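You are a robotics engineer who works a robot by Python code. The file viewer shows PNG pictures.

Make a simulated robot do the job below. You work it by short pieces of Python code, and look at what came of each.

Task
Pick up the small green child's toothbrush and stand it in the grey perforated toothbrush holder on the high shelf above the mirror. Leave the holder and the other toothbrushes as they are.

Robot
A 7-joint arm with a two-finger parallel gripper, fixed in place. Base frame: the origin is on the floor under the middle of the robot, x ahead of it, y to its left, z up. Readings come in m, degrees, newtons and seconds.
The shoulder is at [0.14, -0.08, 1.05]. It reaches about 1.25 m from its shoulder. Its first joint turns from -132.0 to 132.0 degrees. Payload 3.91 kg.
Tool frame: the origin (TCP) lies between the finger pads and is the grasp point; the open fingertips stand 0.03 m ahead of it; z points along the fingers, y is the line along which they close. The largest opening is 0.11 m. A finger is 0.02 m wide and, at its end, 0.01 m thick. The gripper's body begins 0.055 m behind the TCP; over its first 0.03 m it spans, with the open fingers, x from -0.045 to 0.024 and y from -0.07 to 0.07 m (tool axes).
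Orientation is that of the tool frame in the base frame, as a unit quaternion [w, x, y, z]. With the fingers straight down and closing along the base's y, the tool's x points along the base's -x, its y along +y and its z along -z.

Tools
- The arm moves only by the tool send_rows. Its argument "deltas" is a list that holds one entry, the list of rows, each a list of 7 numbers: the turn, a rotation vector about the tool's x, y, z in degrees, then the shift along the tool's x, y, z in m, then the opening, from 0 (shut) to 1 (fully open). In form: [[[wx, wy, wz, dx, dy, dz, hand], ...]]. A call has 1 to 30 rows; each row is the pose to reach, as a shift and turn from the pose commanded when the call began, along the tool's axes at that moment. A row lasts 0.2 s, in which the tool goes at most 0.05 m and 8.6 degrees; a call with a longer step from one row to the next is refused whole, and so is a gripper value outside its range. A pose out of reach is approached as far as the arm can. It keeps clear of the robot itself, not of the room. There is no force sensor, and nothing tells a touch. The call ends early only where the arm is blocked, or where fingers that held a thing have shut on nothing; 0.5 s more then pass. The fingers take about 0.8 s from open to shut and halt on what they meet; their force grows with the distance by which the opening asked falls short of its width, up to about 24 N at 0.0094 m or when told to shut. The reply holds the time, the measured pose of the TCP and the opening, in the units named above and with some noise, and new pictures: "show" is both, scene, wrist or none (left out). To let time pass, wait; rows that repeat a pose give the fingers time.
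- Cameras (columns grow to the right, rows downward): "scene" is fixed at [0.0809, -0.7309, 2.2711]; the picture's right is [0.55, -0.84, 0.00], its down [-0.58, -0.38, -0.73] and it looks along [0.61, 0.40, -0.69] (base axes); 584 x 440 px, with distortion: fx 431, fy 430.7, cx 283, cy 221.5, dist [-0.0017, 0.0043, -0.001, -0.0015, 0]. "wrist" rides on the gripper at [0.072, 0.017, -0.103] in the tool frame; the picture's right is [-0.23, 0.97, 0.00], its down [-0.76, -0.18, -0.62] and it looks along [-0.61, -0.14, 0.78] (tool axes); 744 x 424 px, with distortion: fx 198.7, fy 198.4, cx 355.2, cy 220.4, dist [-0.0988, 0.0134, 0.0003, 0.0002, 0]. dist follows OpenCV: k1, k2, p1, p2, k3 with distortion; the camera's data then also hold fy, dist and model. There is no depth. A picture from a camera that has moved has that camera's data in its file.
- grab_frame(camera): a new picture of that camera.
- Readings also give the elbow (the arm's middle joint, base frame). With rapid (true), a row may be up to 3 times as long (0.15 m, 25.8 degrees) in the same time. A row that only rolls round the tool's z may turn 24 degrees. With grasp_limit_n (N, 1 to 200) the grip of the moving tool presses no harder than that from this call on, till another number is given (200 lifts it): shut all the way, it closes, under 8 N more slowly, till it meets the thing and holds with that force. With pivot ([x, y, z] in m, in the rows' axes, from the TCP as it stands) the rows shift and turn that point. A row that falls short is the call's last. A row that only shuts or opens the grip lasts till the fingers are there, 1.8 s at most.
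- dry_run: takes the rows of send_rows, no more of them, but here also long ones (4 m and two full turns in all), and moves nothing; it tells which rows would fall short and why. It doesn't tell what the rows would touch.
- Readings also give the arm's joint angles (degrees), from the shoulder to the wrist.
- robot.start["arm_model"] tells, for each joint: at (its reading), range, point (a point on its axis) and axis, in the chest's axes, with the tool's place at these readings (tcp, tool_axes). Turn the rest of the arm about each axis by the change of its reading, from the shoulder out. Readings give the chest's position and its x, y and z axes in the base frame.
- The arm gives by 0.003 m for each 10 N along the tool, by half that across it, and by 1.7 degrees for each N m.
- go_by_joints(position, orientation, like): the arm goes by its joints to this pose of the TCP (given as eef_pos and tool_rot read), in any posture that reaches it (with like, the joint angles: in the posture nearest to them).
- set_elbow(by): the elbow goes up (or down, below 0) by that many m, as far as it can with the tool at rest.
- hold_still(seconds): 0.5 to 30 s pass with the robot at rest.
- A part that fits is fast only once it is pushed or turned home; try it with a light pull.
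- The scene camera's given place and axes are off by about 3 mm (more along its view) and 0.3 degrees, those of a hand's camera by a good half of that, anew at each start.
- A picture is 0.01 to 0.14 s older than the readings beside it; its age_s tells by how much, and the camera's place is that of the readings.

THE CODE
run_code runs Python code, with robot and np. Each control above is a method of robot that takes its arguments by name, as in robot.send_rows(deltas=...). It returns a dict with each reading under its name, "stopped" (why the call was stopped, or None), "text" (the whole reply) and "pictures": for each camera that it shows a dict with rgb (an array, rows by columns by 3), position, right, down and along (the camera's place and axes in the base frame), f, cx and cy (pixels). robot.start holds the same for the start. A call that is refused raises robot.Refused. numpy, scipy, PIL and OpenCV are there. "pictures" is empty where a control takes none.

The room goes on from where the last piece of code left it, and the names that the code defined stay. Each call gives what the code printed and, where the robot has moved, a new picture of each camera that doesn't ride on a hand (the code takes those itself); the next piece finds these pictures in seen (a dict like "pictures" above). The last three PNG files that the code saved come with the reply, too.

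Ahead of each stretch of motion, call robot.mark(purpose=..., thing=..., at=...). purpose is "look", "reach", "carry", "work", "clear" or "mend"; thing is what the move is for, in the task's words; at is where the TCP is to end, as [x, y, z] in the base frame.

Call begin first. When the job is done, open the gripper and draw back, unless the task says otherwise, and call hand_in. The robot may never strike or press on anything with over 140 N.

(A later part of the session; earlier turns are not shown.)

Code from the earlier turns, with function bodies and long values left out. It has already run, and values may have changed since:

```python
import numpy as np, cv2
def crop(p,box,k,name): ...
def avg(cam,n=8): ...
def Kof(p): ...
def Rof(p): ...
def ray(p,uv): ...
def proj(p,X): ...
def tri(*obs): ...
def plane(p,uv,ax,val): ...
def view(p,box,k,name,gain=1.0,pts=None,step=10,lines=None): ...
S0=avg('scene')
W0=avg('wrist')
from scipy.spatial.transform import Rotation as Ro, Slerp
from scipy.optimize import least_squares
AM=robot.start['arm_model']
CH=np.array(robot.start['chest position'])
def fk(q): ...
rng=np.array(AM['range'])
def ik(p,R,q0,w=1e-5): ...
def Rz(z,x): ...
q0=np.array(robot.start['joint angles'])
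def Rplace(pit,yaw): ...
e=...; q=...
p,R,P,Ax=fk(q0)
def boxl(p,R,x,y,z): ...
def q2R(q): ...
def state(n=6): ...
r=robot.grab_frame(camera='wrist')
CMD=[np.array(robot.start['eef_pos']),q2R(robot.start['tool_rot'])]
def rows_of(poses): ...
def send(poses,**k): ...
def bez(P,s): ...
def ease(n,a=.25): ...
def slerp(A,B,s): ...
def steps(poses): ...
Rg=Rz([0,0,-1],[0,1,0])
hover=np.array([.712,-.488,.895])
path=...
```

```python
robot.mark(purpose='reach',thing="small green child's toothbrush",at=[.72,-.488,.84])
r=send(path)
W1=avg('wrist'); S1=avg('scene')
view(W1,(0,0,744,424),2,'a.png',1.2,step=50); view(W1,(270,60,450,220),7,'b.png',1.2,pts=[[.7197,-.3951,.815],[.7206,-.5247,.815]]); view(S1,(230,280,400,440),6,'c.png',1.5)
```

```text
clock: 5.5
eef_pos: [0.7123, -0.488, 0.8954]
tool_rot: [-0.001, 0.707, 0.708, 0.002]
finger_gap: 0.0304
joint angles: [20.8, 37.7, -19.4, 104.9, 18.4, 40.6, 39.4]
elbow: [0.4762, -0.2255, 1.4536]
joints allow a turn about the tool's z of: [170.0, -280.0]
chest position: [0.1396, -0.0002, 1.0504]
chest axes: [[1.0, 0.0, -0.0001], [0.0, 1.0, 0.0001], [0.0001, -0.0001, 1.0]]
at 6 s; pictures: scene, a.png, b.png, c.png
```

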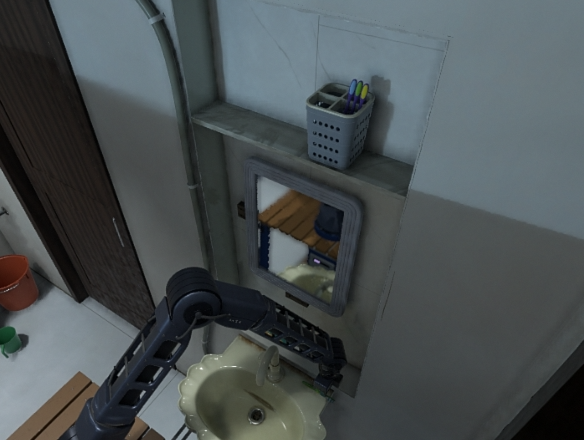

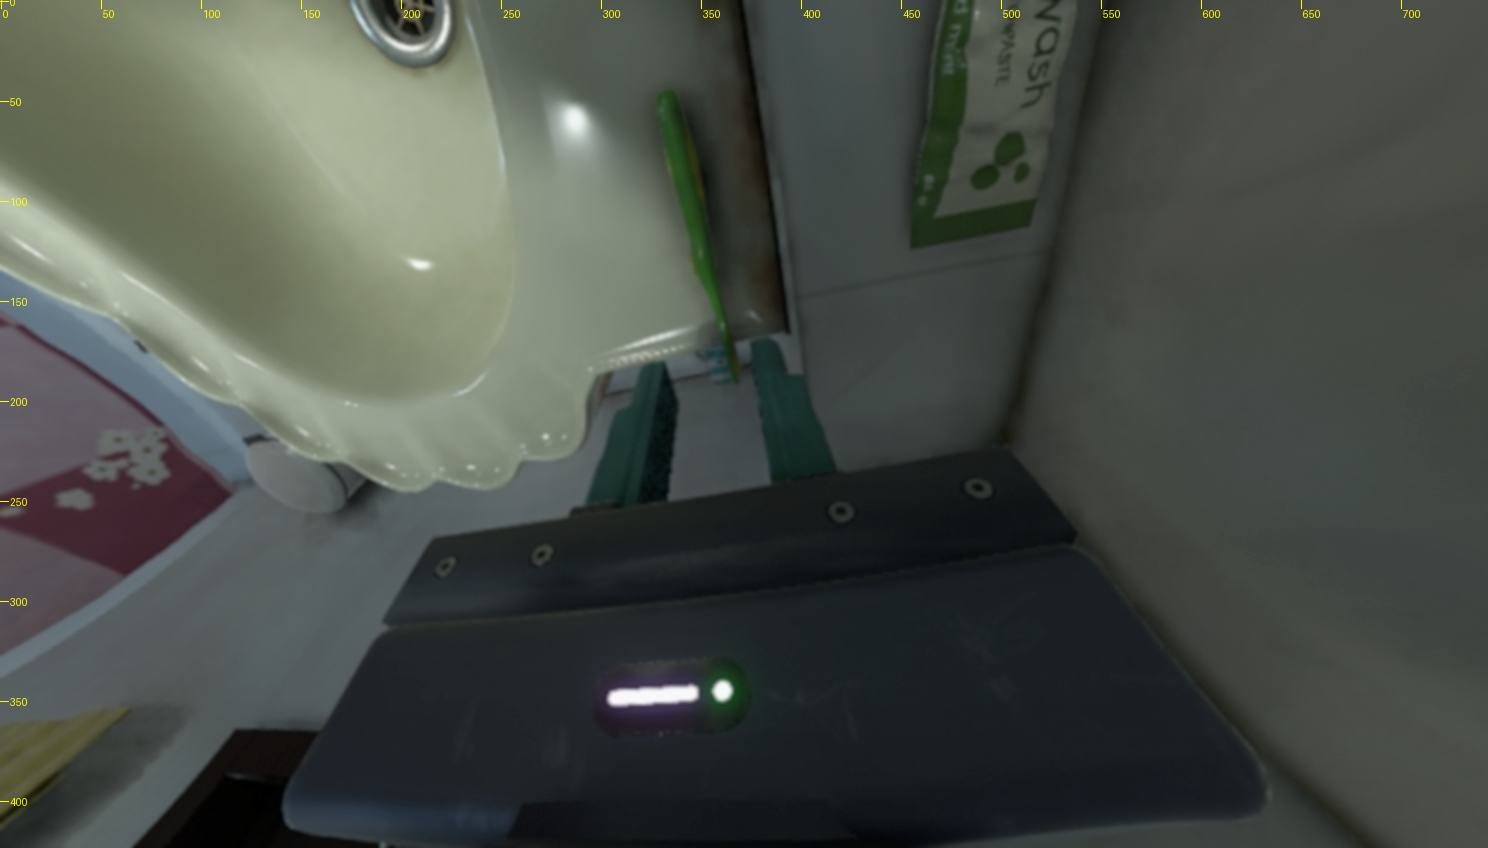

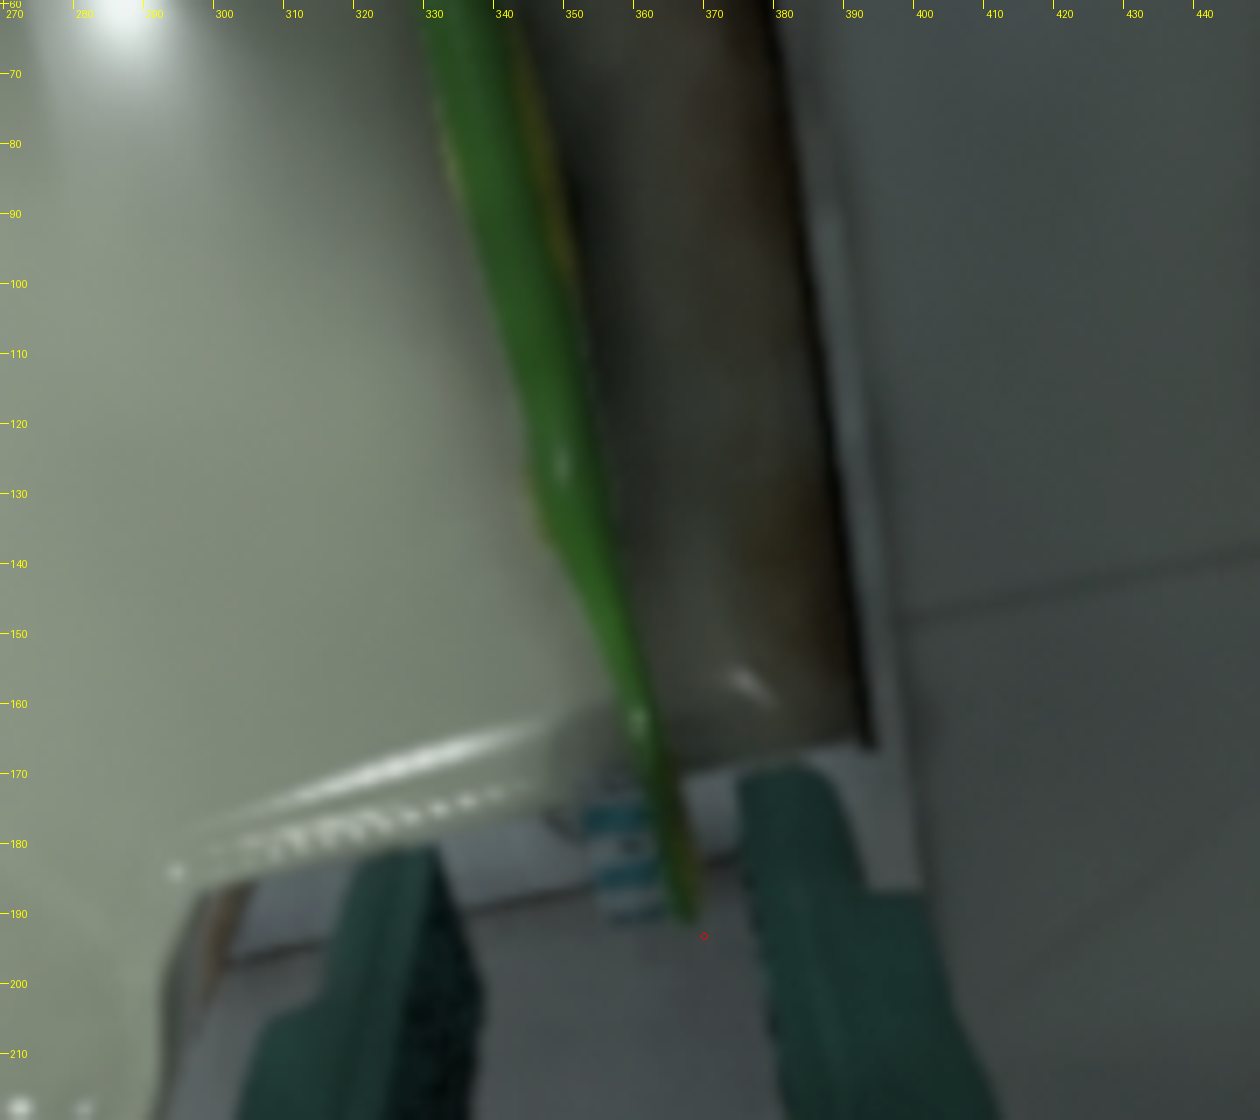

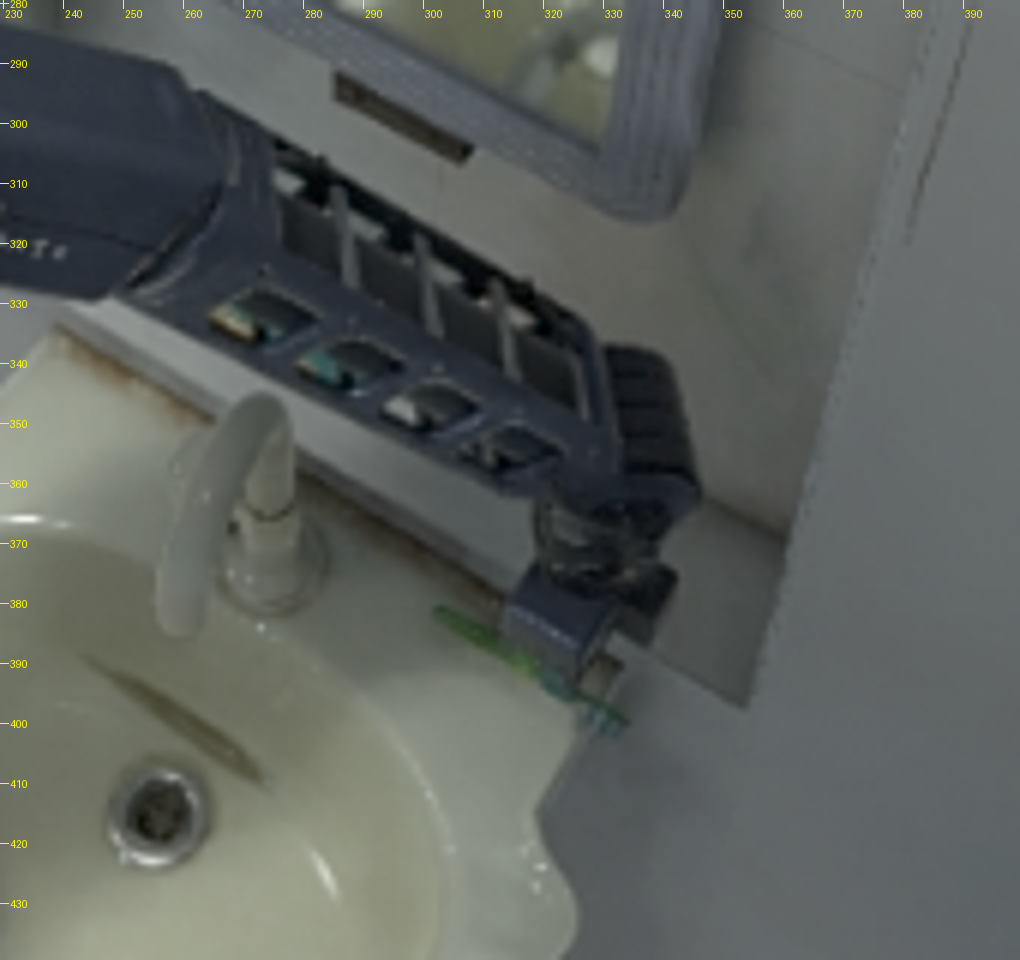

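```python
view(W1,(310,30,420,200),6,'a.png',1.8); view(W1,(440,70,560,240),6,'b.png',1.8); view(S0,(295,350,360,408),18,'c.png',1.5,step=5)
T={'tail':[(S0,(301.7,380.7)),(W1,(332.5,44.5))],
'tip':[(S0,(334.3,400.2)),(W0,(235.3,153.6)),(W1,(367.5,191.5))],
'sinkBR':[(S0,(333.3,390.3)),(W0,(245.5,159.5)),(W1,(394.7,166.3))],
'c1':[(S0,(330.7,369.7)),(W0,(258.7,172.5)),(W1,(454.5,124))],
'c2':[(S0,(337,359)),(W0,(265,184.5)),(W1,(514.5,112.5))]}
for k,o in T.items(): print(k,*tri(*o), '|',tri(o[0],o[-1])[0],tri(o[-2],o[-1])[0])
for z in (.81,.815,.82): print(z,[plane(W1,uv,2,z) for uv in [(332.5,44.5),(350.5,126),(357.5,150),(361,162),(363.5,173),(367.5,191.5)]])
```

```text
tail [ 0.7179 -0.3955  0.8182] [array([0.1, 0.1]), array([-0.3, -0.7])] | [ 0.7179 -0.3955  0.8182] [ 0.7179 -0.3955  0.8182]
tip [ 0.7187 -0.5231  0.8126] [array([-0.5,  0.5]), array([-0.1,  0.6]), array([ 0.4, -0.2])] | [ 0.7194 -0.5233  0.8142] [ 0.718  -0.5264  0.8064]
sinkBR [ 0.75   -0.5031  0.8069] [array([-0.5,  0.6]), array([-0.1,  0.9]), array([-0.4, -0.7])] | [ 0.7508 -0.5034  0.8094] [ 0.7518 -0.5126  0.7888]
c1 [ 0.7981 -0.4643  0.8347] [array([-0.4,  0.9]), array([-0.2,  0.9]), array([ 0.9, -2.1])] | [ 0.7974 -0.4648  0.8396] [ 0.7993 -0.4676  0.8266]
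c2 [ 0.8463 -0.464   0.8353] [array([-0.4,  1. ]), array([-0. ,  0.8]), array([ 1.8, -1.5])] | [ 0.8477 -0.4644  0.8356] [ 0.8452 -0.4646  0.8334]
0.81 [array([ 0.7174, -0.395 ,  0.81  ]), array([ 0.7163, -0.4558,  0.81  ]), array([ 0.7175, -0.4784,  0.81  ]), array([ 0.7182, -0.4908,  0.81  ]), array([ 0.7182, -0.5028,  0.81  ]), array([ 0.7181, -0.5248,  0.81  ])]
0.815 [array([ 0.7178, -0.3956,  0.815 ]), array([ 0.7166, -0.4547,  0.815 ]), array([ 0.7178, -0.4767,  0.815 ]), array([ 0.7185, -0.4888,  0.815 ]), array([ 0.7185, -0.5005,  0.815 ]), array([ 0.7184, -0.5219,  0.815 ])]
0.82 [array([ 0.7181, -0.3962,  0.82  ]), array([ 0.717 , -0.4537,  0.82  ]), array([ 0.7182, -0.4751,  0.82  ]), array([ 0.7188, -0.4868,  0.82  ]), array([ 0.7189, -0.4982,  0.82  ]), array([ 0.7187, -0.519 ,  0.82  ])]
at 6 s; pictures: a.png, b.png, c.png
```

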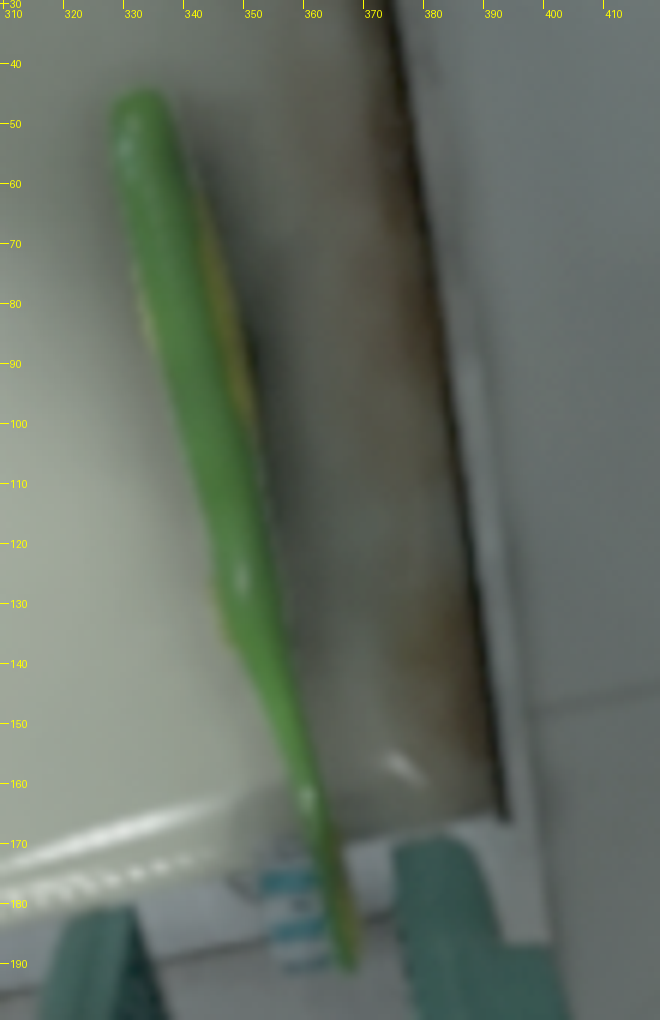

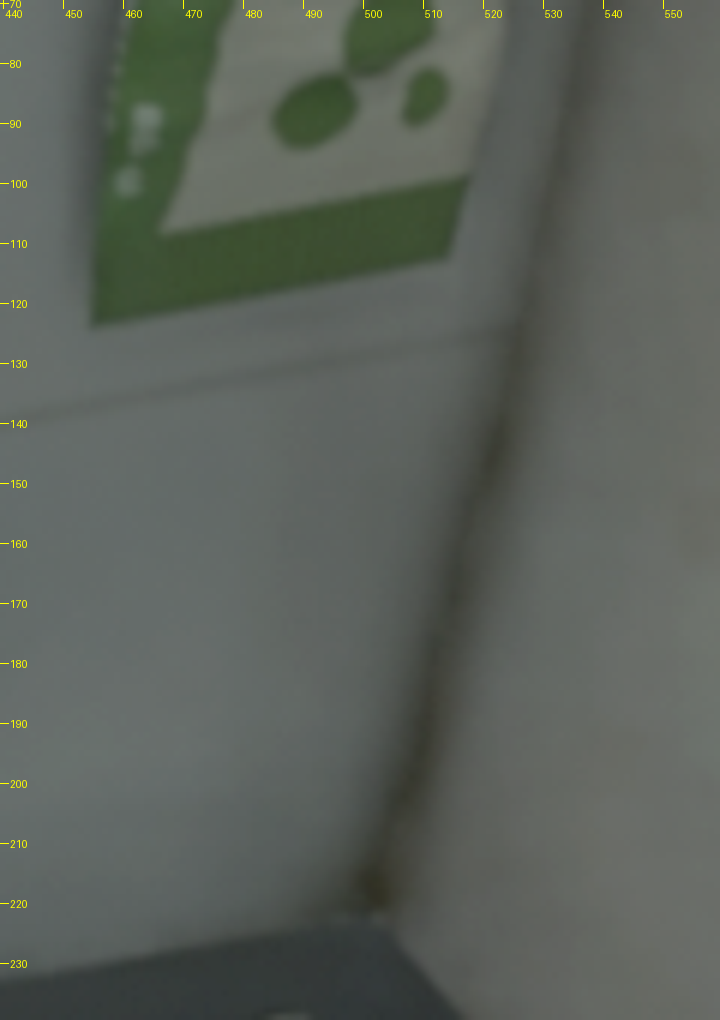

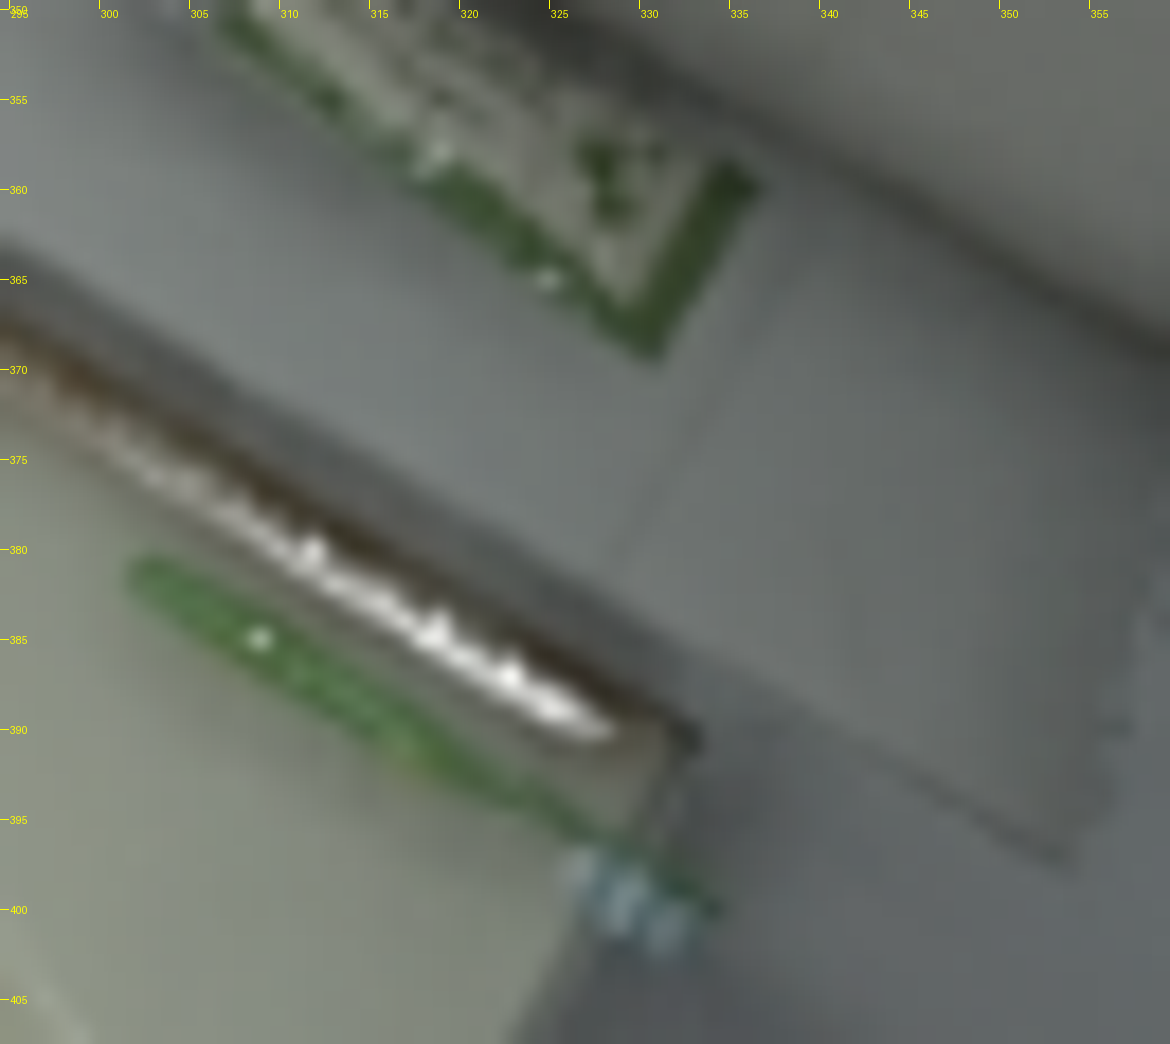

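```python
tgt=np.array([.718,-.486,.856]); p0=CMD[0].copy()
robot.mark(purpose='reach',thing="small green child's toothbrush",at=[.718,-.486,.84])
r=send([(p0+(tgt-p0)*s,Rg,.27-.07*s) for s in ease(4)])
W2=avg('wrist',12); S2=avg('scene')
view(W2,(0,0,744,424),2,'a.png',1.4,step=50); view(W2,(290,20,420,220),6,'b.png',1.8,pts=[[.7178,-.3956,.815],[.7184,-.5219,.815],[.75,-.5031,.8069]]); view(W2,(460,70,620,240),6,'c.png',1.8)
print(W1['position'],W2['position'],W1['along'],W2['along'])
```

```text
clock: 7.0
eef_pos: [0.7184, -0.4865, 0.8545]
tool_rot: [-0.001, 0.707, 0.708, 0.002]
finger_gap: 0.022
joint angles: [21.5, 41.0, -18.1, 104.5, 19.7, 37.7, 38.8]
elbow: [0.4968, -0.2353, 1.432]
joints allow a turn about the tool's z of: [170.0, -280.0]
chest position: [0.1396, -0.0002, 1.0504]
chest axes: [[1.0, 0.0, -0.0001], [0.0, 1.0, 0.0001], [0.0001, -0.0001, 1.0]]
[ 0.7299 -0.4171  0.9965] [ 0.7361 -0.4145  0.9573] [-0.1418 -0.6032 -0.7848] [-0.1413 -0.6043 -0.7841]
at 7 s; pictures: scene, a.png, b.png, c.png
```

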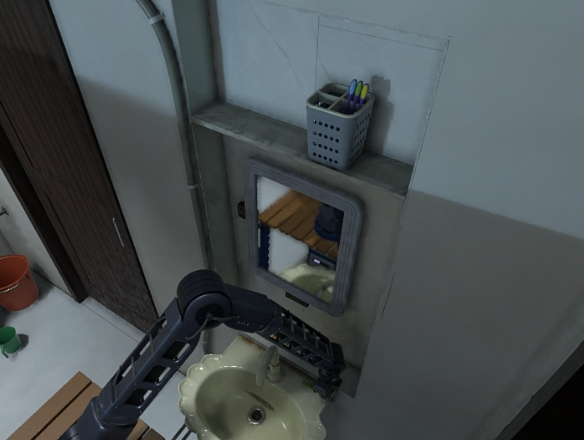

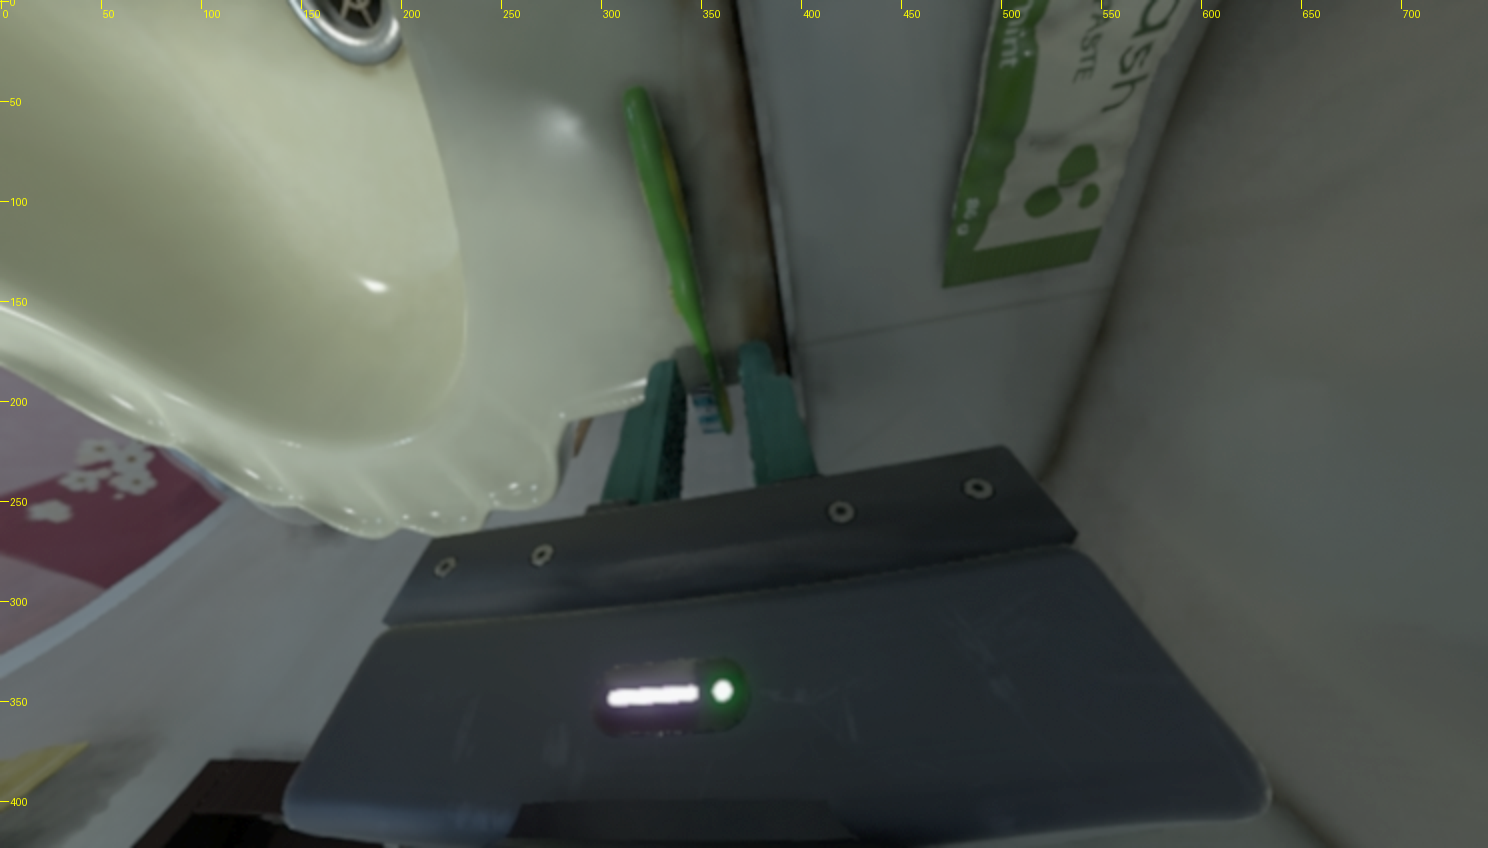

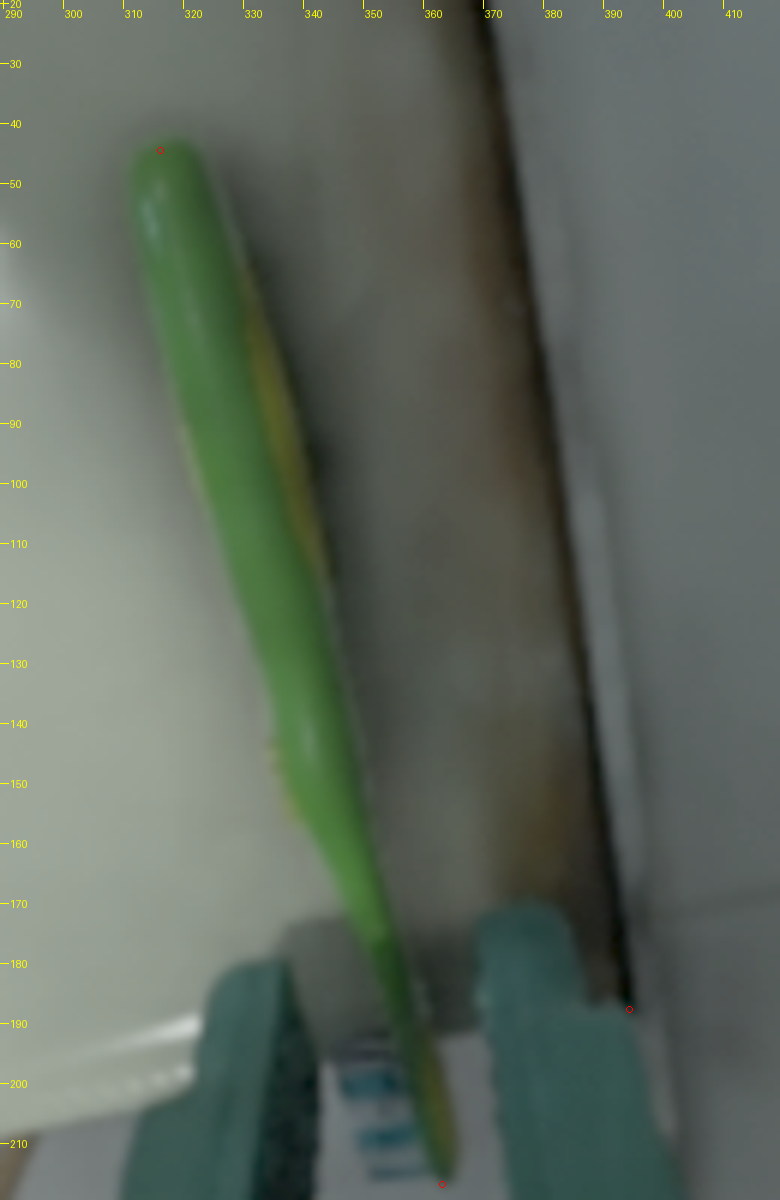

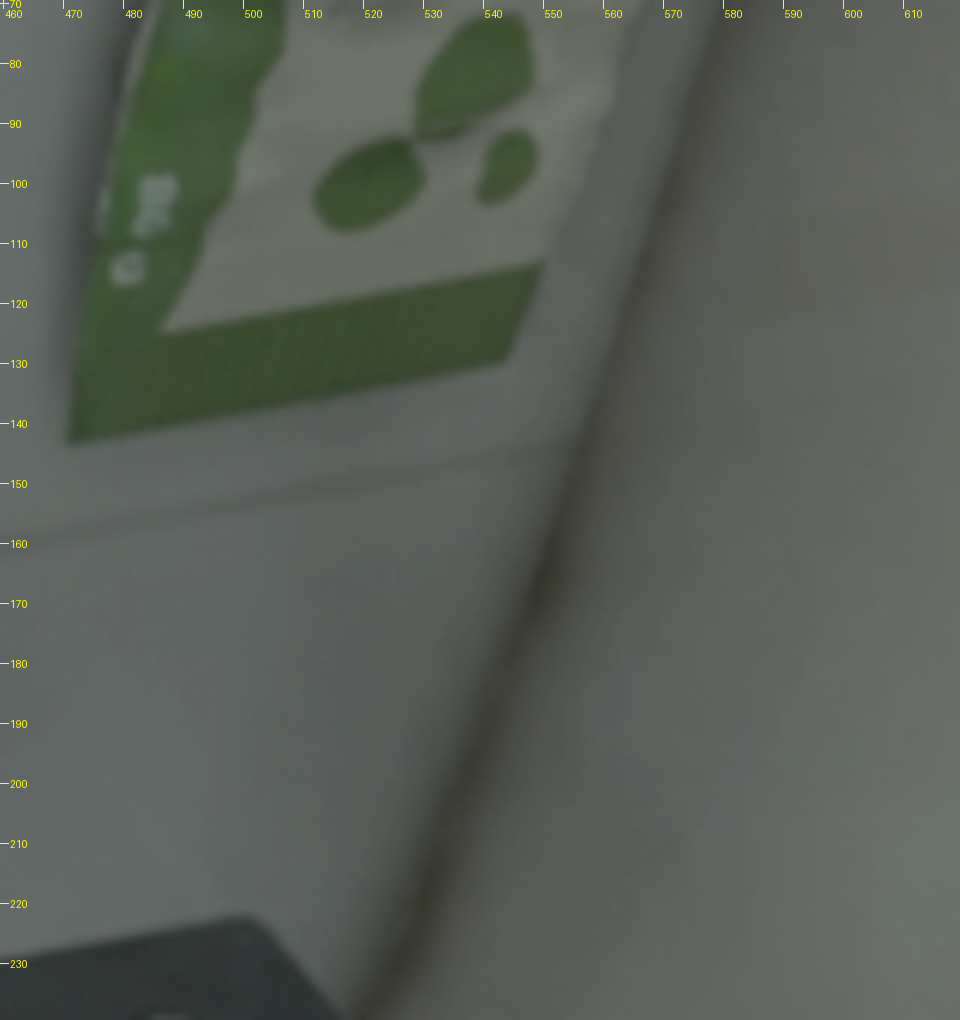

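```python
for z in (.805,.81,.815,.82,.825):
    a=[plane(W1,uv,2,z) for uv in [(332.5,44.5),(367.5,191.3)]]; b=[plane(W2,uv,2,z) for uv in [(317,42.7),(363.3,216)]]
    print(z,np.linalg.norm(a[0]-a[1]).round(4),np.linalg.norm(b[0]-b[1]).round(4),b, plane(W2,(352,193),2,z))
T['tail'].append((W2,(317,42.7)));T['tip'].append((W2,(363.3,216)));T['c1'].append((W2,(470.5,143.5)));T['c2'].append((W2,(544,129.7)))
T['c1'][2]=(W1,(454.7,123.7));T['c2'][2]=(W1,(514.5,112))
T['c3']=[(W1,(465.7,108.8)),(W2,(486,124.7))]
for k,o in T.items(): print(k,*tri(*o), '|',tri(o[-2],o[-1]))
print([robot.grab_frame(camera='wrist')['pictures']['wrist']['position'] for _ in range(4)])
p=CMD[0];R=Rg
view(W2,(300,150,420,260),9,'a.png',1.8,lines=boxl(p,R,(-.01,.01),(-.021,-.011),(0,.03))+boxl(p,R,(-.01,.01),(.021,.011),(0,.03)))
```

```text
0.805 0.133 0.135 [array([ 0.7173, -0.3934,  0.805 ]), array([ 0.7175, -0.5284,  0.805 ])] [ 0.7129 -0.5011  0.805 ]
0.81 0.1296 0.1305 [array([ 0.7179, -0.3941,  0.81  ]), array([ 0.7181, -0.5246,  0.81  ])] [ 0.7137 -0.4983  0.81  ]
0.815 0.1261 0.1261 [array([ 0.7185, -0.3948,  0.815 ]), array([ 0.7187, -0.5209,  0.815 ])] [ 0.7144 -0.4955  0.815 ]
0.82 0.1226 0.1217 [array([ 0.7191, -0.3955,  0.82  ]), array([ 0.7193, -0.5172,  0.82  ])] [ 0.7152 -0.4926  0.82  ]
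0.825 0.1191 0.1172 [array([ 0.7197, -0.3962,  0.825 ]), array([ 0.7199, -0.5134,  0.825 ])] [ 0.716  -0.4898  0.825 ]
tail [ 0.7183 -0.3952  0.817 ] [array([0.1, 0.1]), array([ 0.3, -1.1]), array([-0.7,  0.5])] | (array([ 0.7174, -0.3942,  0.807 ]), [array([ 0. , -0.7]), array([-0. ,  0.9])])
tip [ 0.7186 -0.5231  0.8126] [array([-0.6,  0.5]), array([-0.1,  0.6]), array([ 0.3, -0.3]), array([0.3, 0.2])] | (array([ 0.718 , -0.5253,  0.8091]), [array([-0., -0.]), array([0., 0.])])
sinkBR [ 0.75   -0.5031  0.8069] [array([-0.5,  0.6]), array([-0.1,  0.9]), array([-0.4, -0.7])] | (array([ 0.7518, -0.5126,  0.7888]), [array([0.1, 0.1]), array([-0.4,  0.4])])
c1 [ 0.798  -0.4644  0.8351] [array([-0.4,  0.9]), array([-0.3,  0.9]), array([ 0.7, -1.4]), array([ 0.1, -1.4])] | (array([ 0.797 , -0.4648,  0.8366]), [array([ 0.3, -0.2]), array([-0.4,  0.3])])
c2 [ 0.8462 -0.4641  0.8351] [array([-0.4,  1. ]), array([-0. ,  0.7]), array([ 1.6, -0.9]), array([ 0.8, -1. ])] | (array([ 0.8427, -0.4634,  0.8385]), [array([ 0.2, -0.2]), array([-0.3,  0.3])])
c3 [ 0.8046 -0.4547  0.838 ] [array([ 0.6, -0.7]), array([-0.8,  0.8])] | (array([ 0.8046, -0.4547,  0.838 ]), [array([ 0.6, -0.7]), array([-0.8,  0.8])])
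[array([ 0.7361, -0.4145,  0.9573]), array([ 0.7361, -0.4145,  0.9573]), array([ 0.7361, -0.4145,  0.9573]), array([ 0.7361, -0.4145,  0.9573])]
at 7 s; pictures: a.png
```

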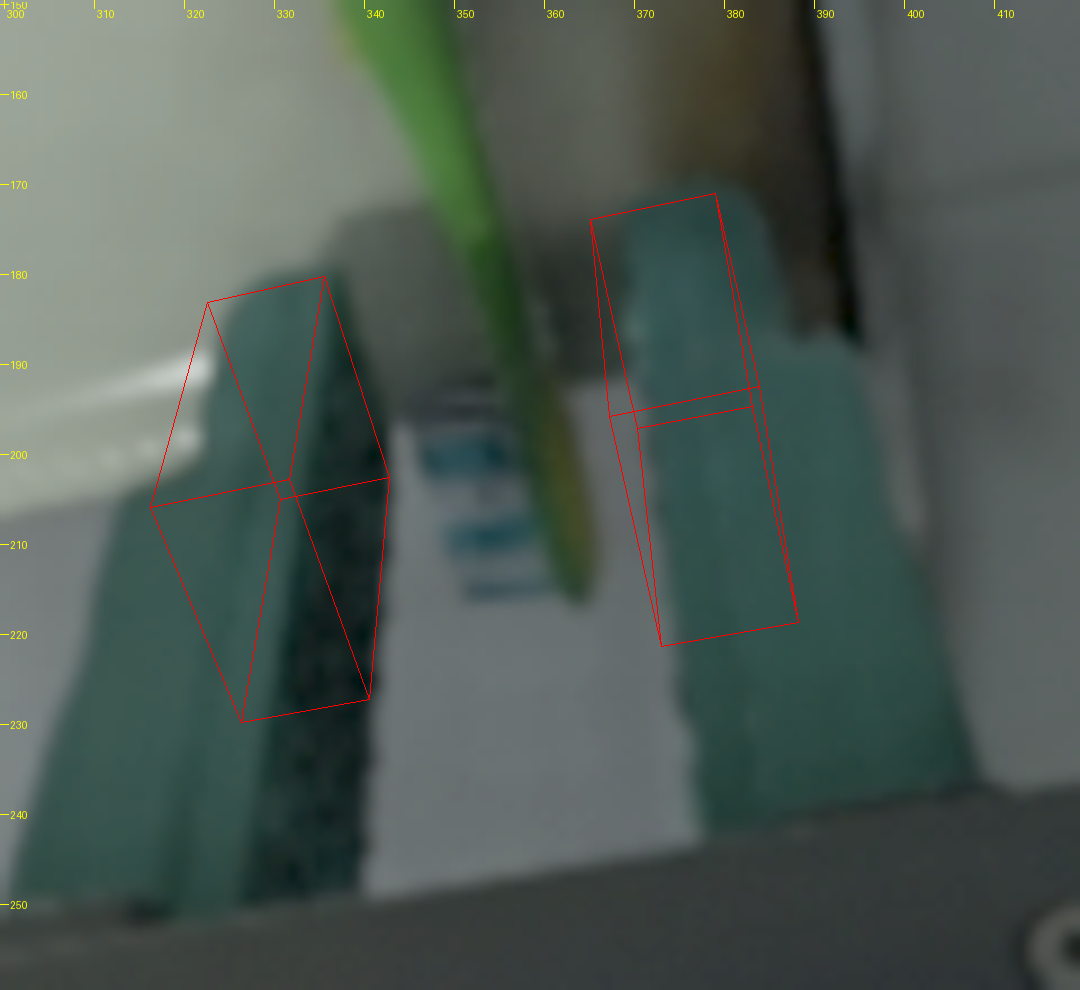

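```python
tgt=np.array([.7172,-.4848,.8388]); p0=CMD[0].copy()
robot.mark(purpose='reach',thing="small green child's toothbrush",at=list(tgt))
r=send([(p0+(tgt-p0)*s,Rg,.2) for s in (.4,.8,1)]+[(tgt,Rg,0)],grasp_limit_n=18)
W3=avg('wrist',6)
view(W3,(0,0,744,424),2,'a.png',1.4,step=50); view(W3,(290,20,420,250),5,'b.png',1.8,pts=[[.7183,-.3948,.814],[.7186,-.5219,.814]]);print(W3['position'])
```

```text
clock: 9.0
eef_pos: [0.7171, -0.4849, 0.839]
tool_rot: [-0.001, 0.707, 0.707, 0.002]
finger_gap: 0.0081
joint angles: [21.8, 42.1, -17.6, 104.8, 20.2, 36.3, 38.4]
elbow: [0.4997, -0.2384, 1.4219]
joints allow a turn about the tool's z of: [170.0, -280.0]
chest position: [0.1396, -0.0002, 1.0504]
chest axes: [[1.0, 0.0, -0.0001], [0.0, 1.0, 0.0001], [0.0001, -0.0001, 1.0]]
stopped in row 4: the arm was blocked; the commanded pose is now the measured one
[ 0.7353 -0.4132  0.9411]
at 9 s; pictures: scene, a.png, b.png
```

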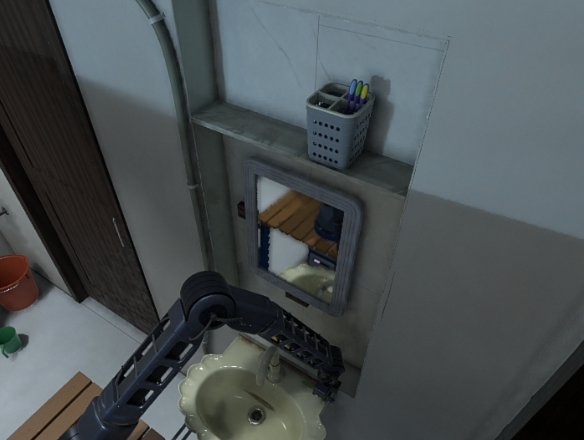

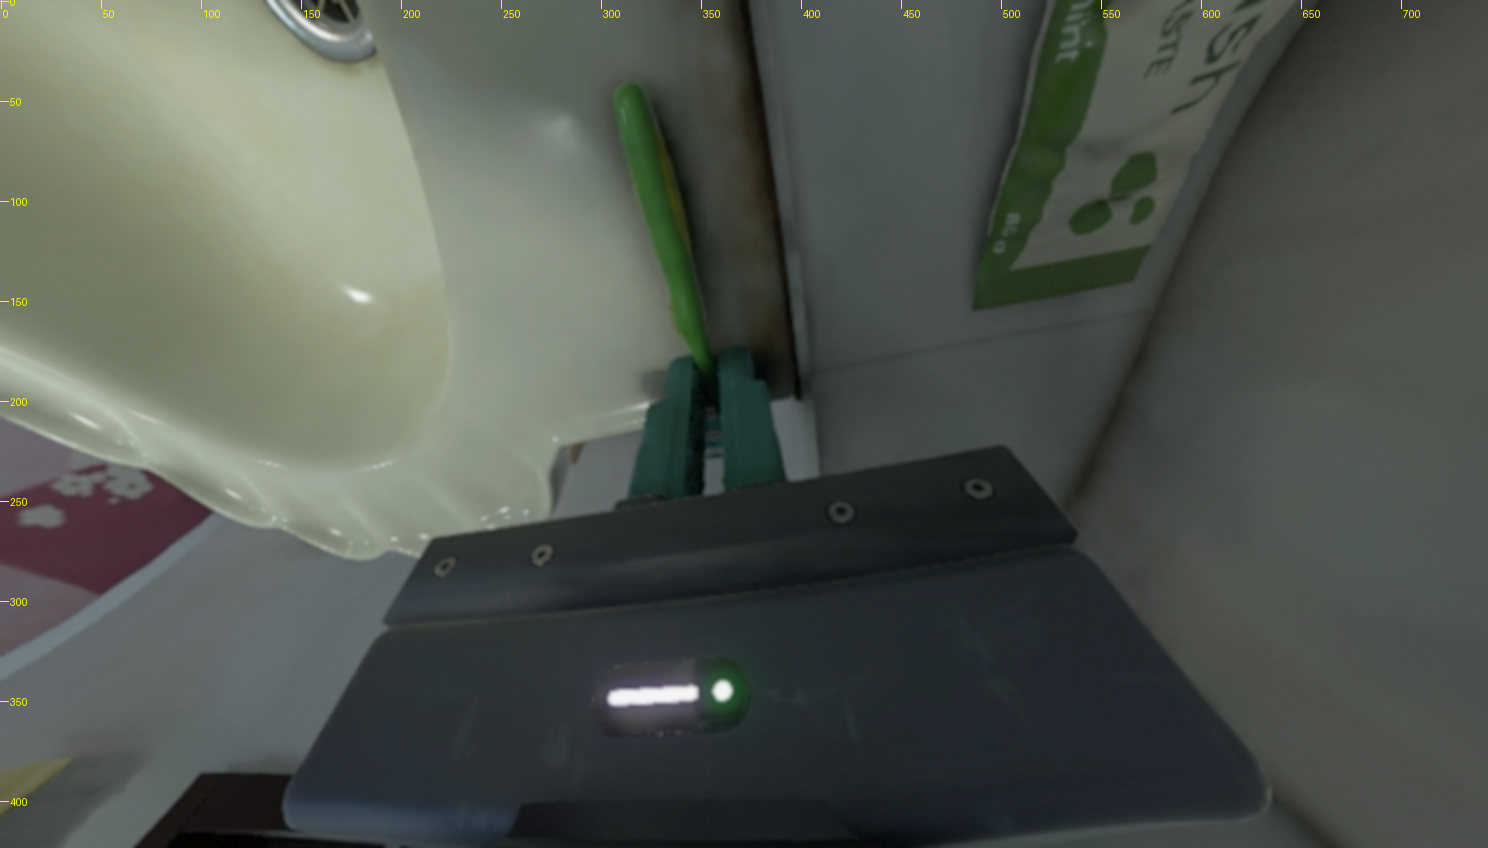

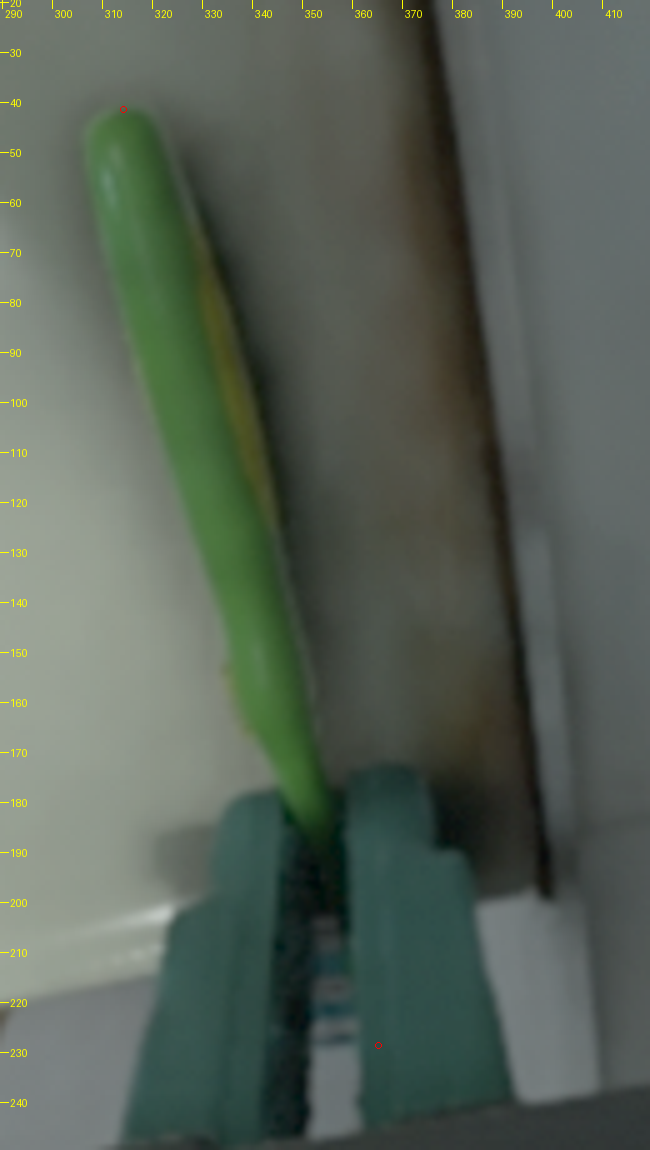

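```python
CMD[0]=np.array(r['eef_pos']);CMD[1]=Rg.copy()
W3=avg('wrist',12);S3=avg('scene',12)
view(W3,(310,150,410,240),11,'a.png',2.2,step=5); view(S3,(270,310,380,420),9,'b.png',1.7)
print(tri((W1,(394.3,166.3)),(W3,(399.5,199))),tri((W1,(454.7,123.7)),(W2,(470.5,143.5)),(W3,(485.7,154.7))))
print(tri((W1,(359,190.5)),(W2,(355,215.2)),(W3,(356.5,227.3))))
view(W3,(470,80,600,170),8,'c.png',1.8)
```

```text
(array([ 0.7504, -0.5046,  0.8053]), [array([ 0.3, -0.1]), array([-0.4,  0.1])]) (array([ 0.7966, -0.4643,  0.8378]), [array([ 0.4, -0.4]), array([-0.1,  0.2]), array([-0.5,  0.3])])
(array([ 0.7104, -0.522 ,  0.8098]), [array([1. , 0.1]), array([-0.4, -0. ]), array([-0.7, -0.1])])
at 9 s; pictures: a.png, b.png, c.png
```

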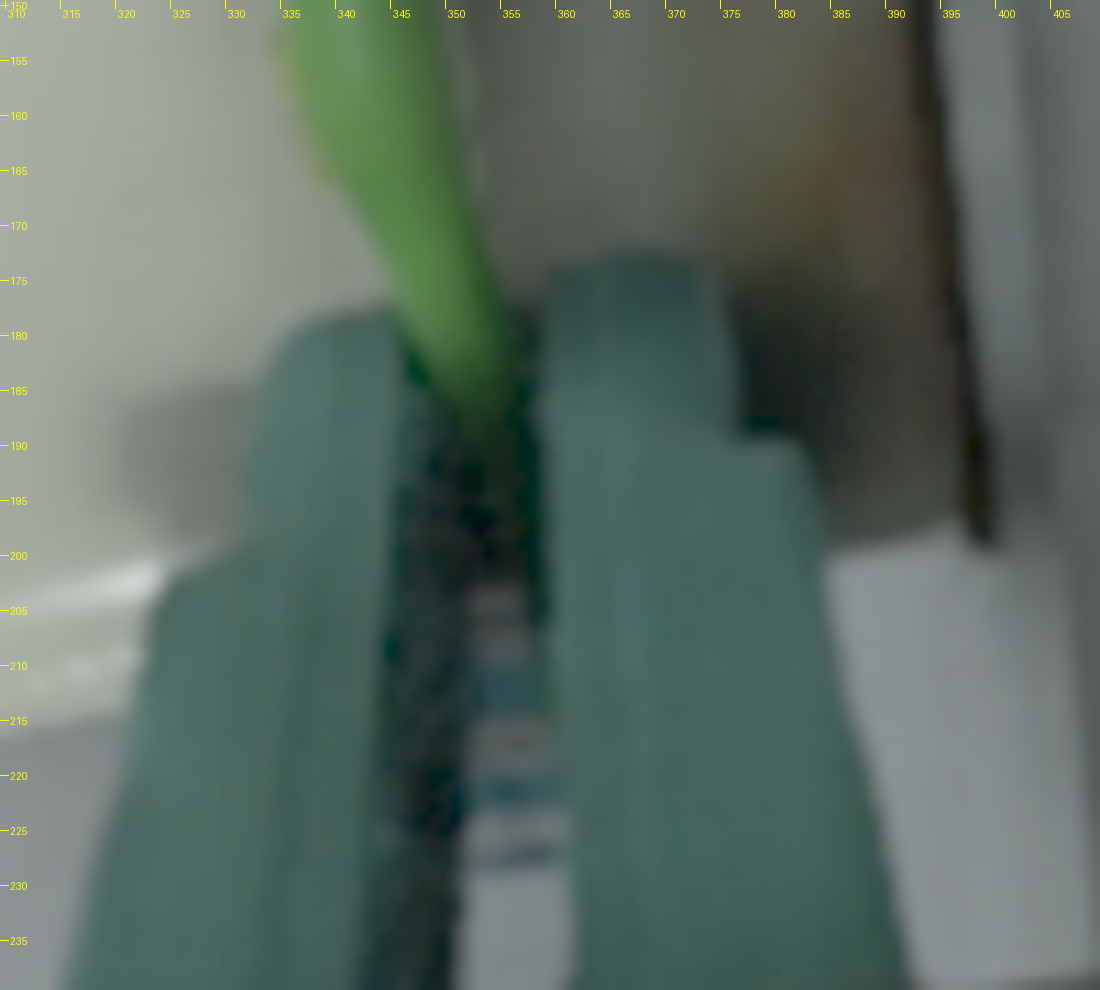

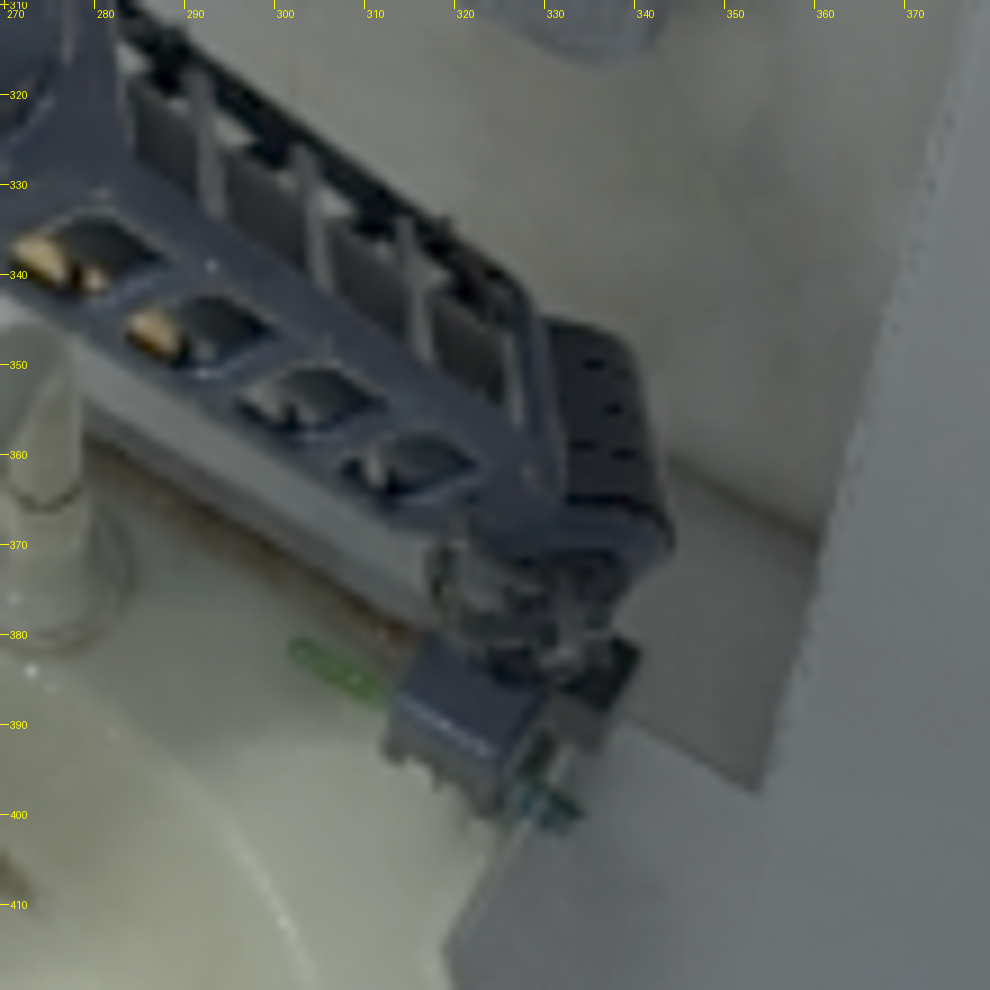

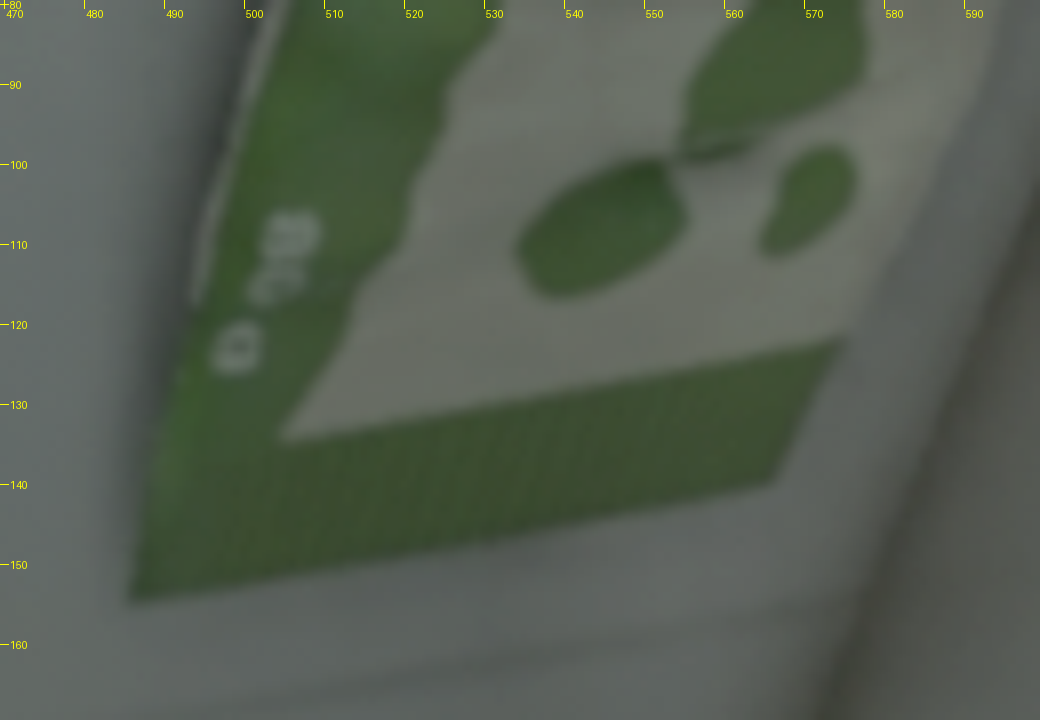

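```python
robot.mark(purpose='reach',thing="small green child's toothbrush",at=list(CMD[0]))
r=send([(CMD[0],CMD[1],0)])
W4=avg('wrist',8)
view(W4,(310,150,410,240),11,'a.png',2.2,step=5); view(W4,(290,20,420,250),5,'b.png',1.8,pts=[[.7183,-.3948,.814],[.7186,-.5219,.814]]);print(W4['position'])
```

```text
clock: 10.1
eef_pos: [0.7173, -0.485, 0.8394]
tool_rot: [-0.001, 0.707, 0.707, 0.002]
finger_gap: 0.0052
joint angles: [21.8, 42.1, -17.6, 104.7, 20.2, 36.4, 38.5]
elbow: [0.5028, -0.2376, 1.4227]
joints allow a turn about the tool's z of: [170.0, -280.0]
chest position: [0.1396, -0.0002, 1.0504]
chest axes: [[1.0, 0.0, -0.0001], [0.0, 1.0, 0.0001], [0.0001, -0.0001, 1.0]]
[ 0.7355 -0.4134  0.9415]
at 10 s; pictures: scene, a.png, b.png
```

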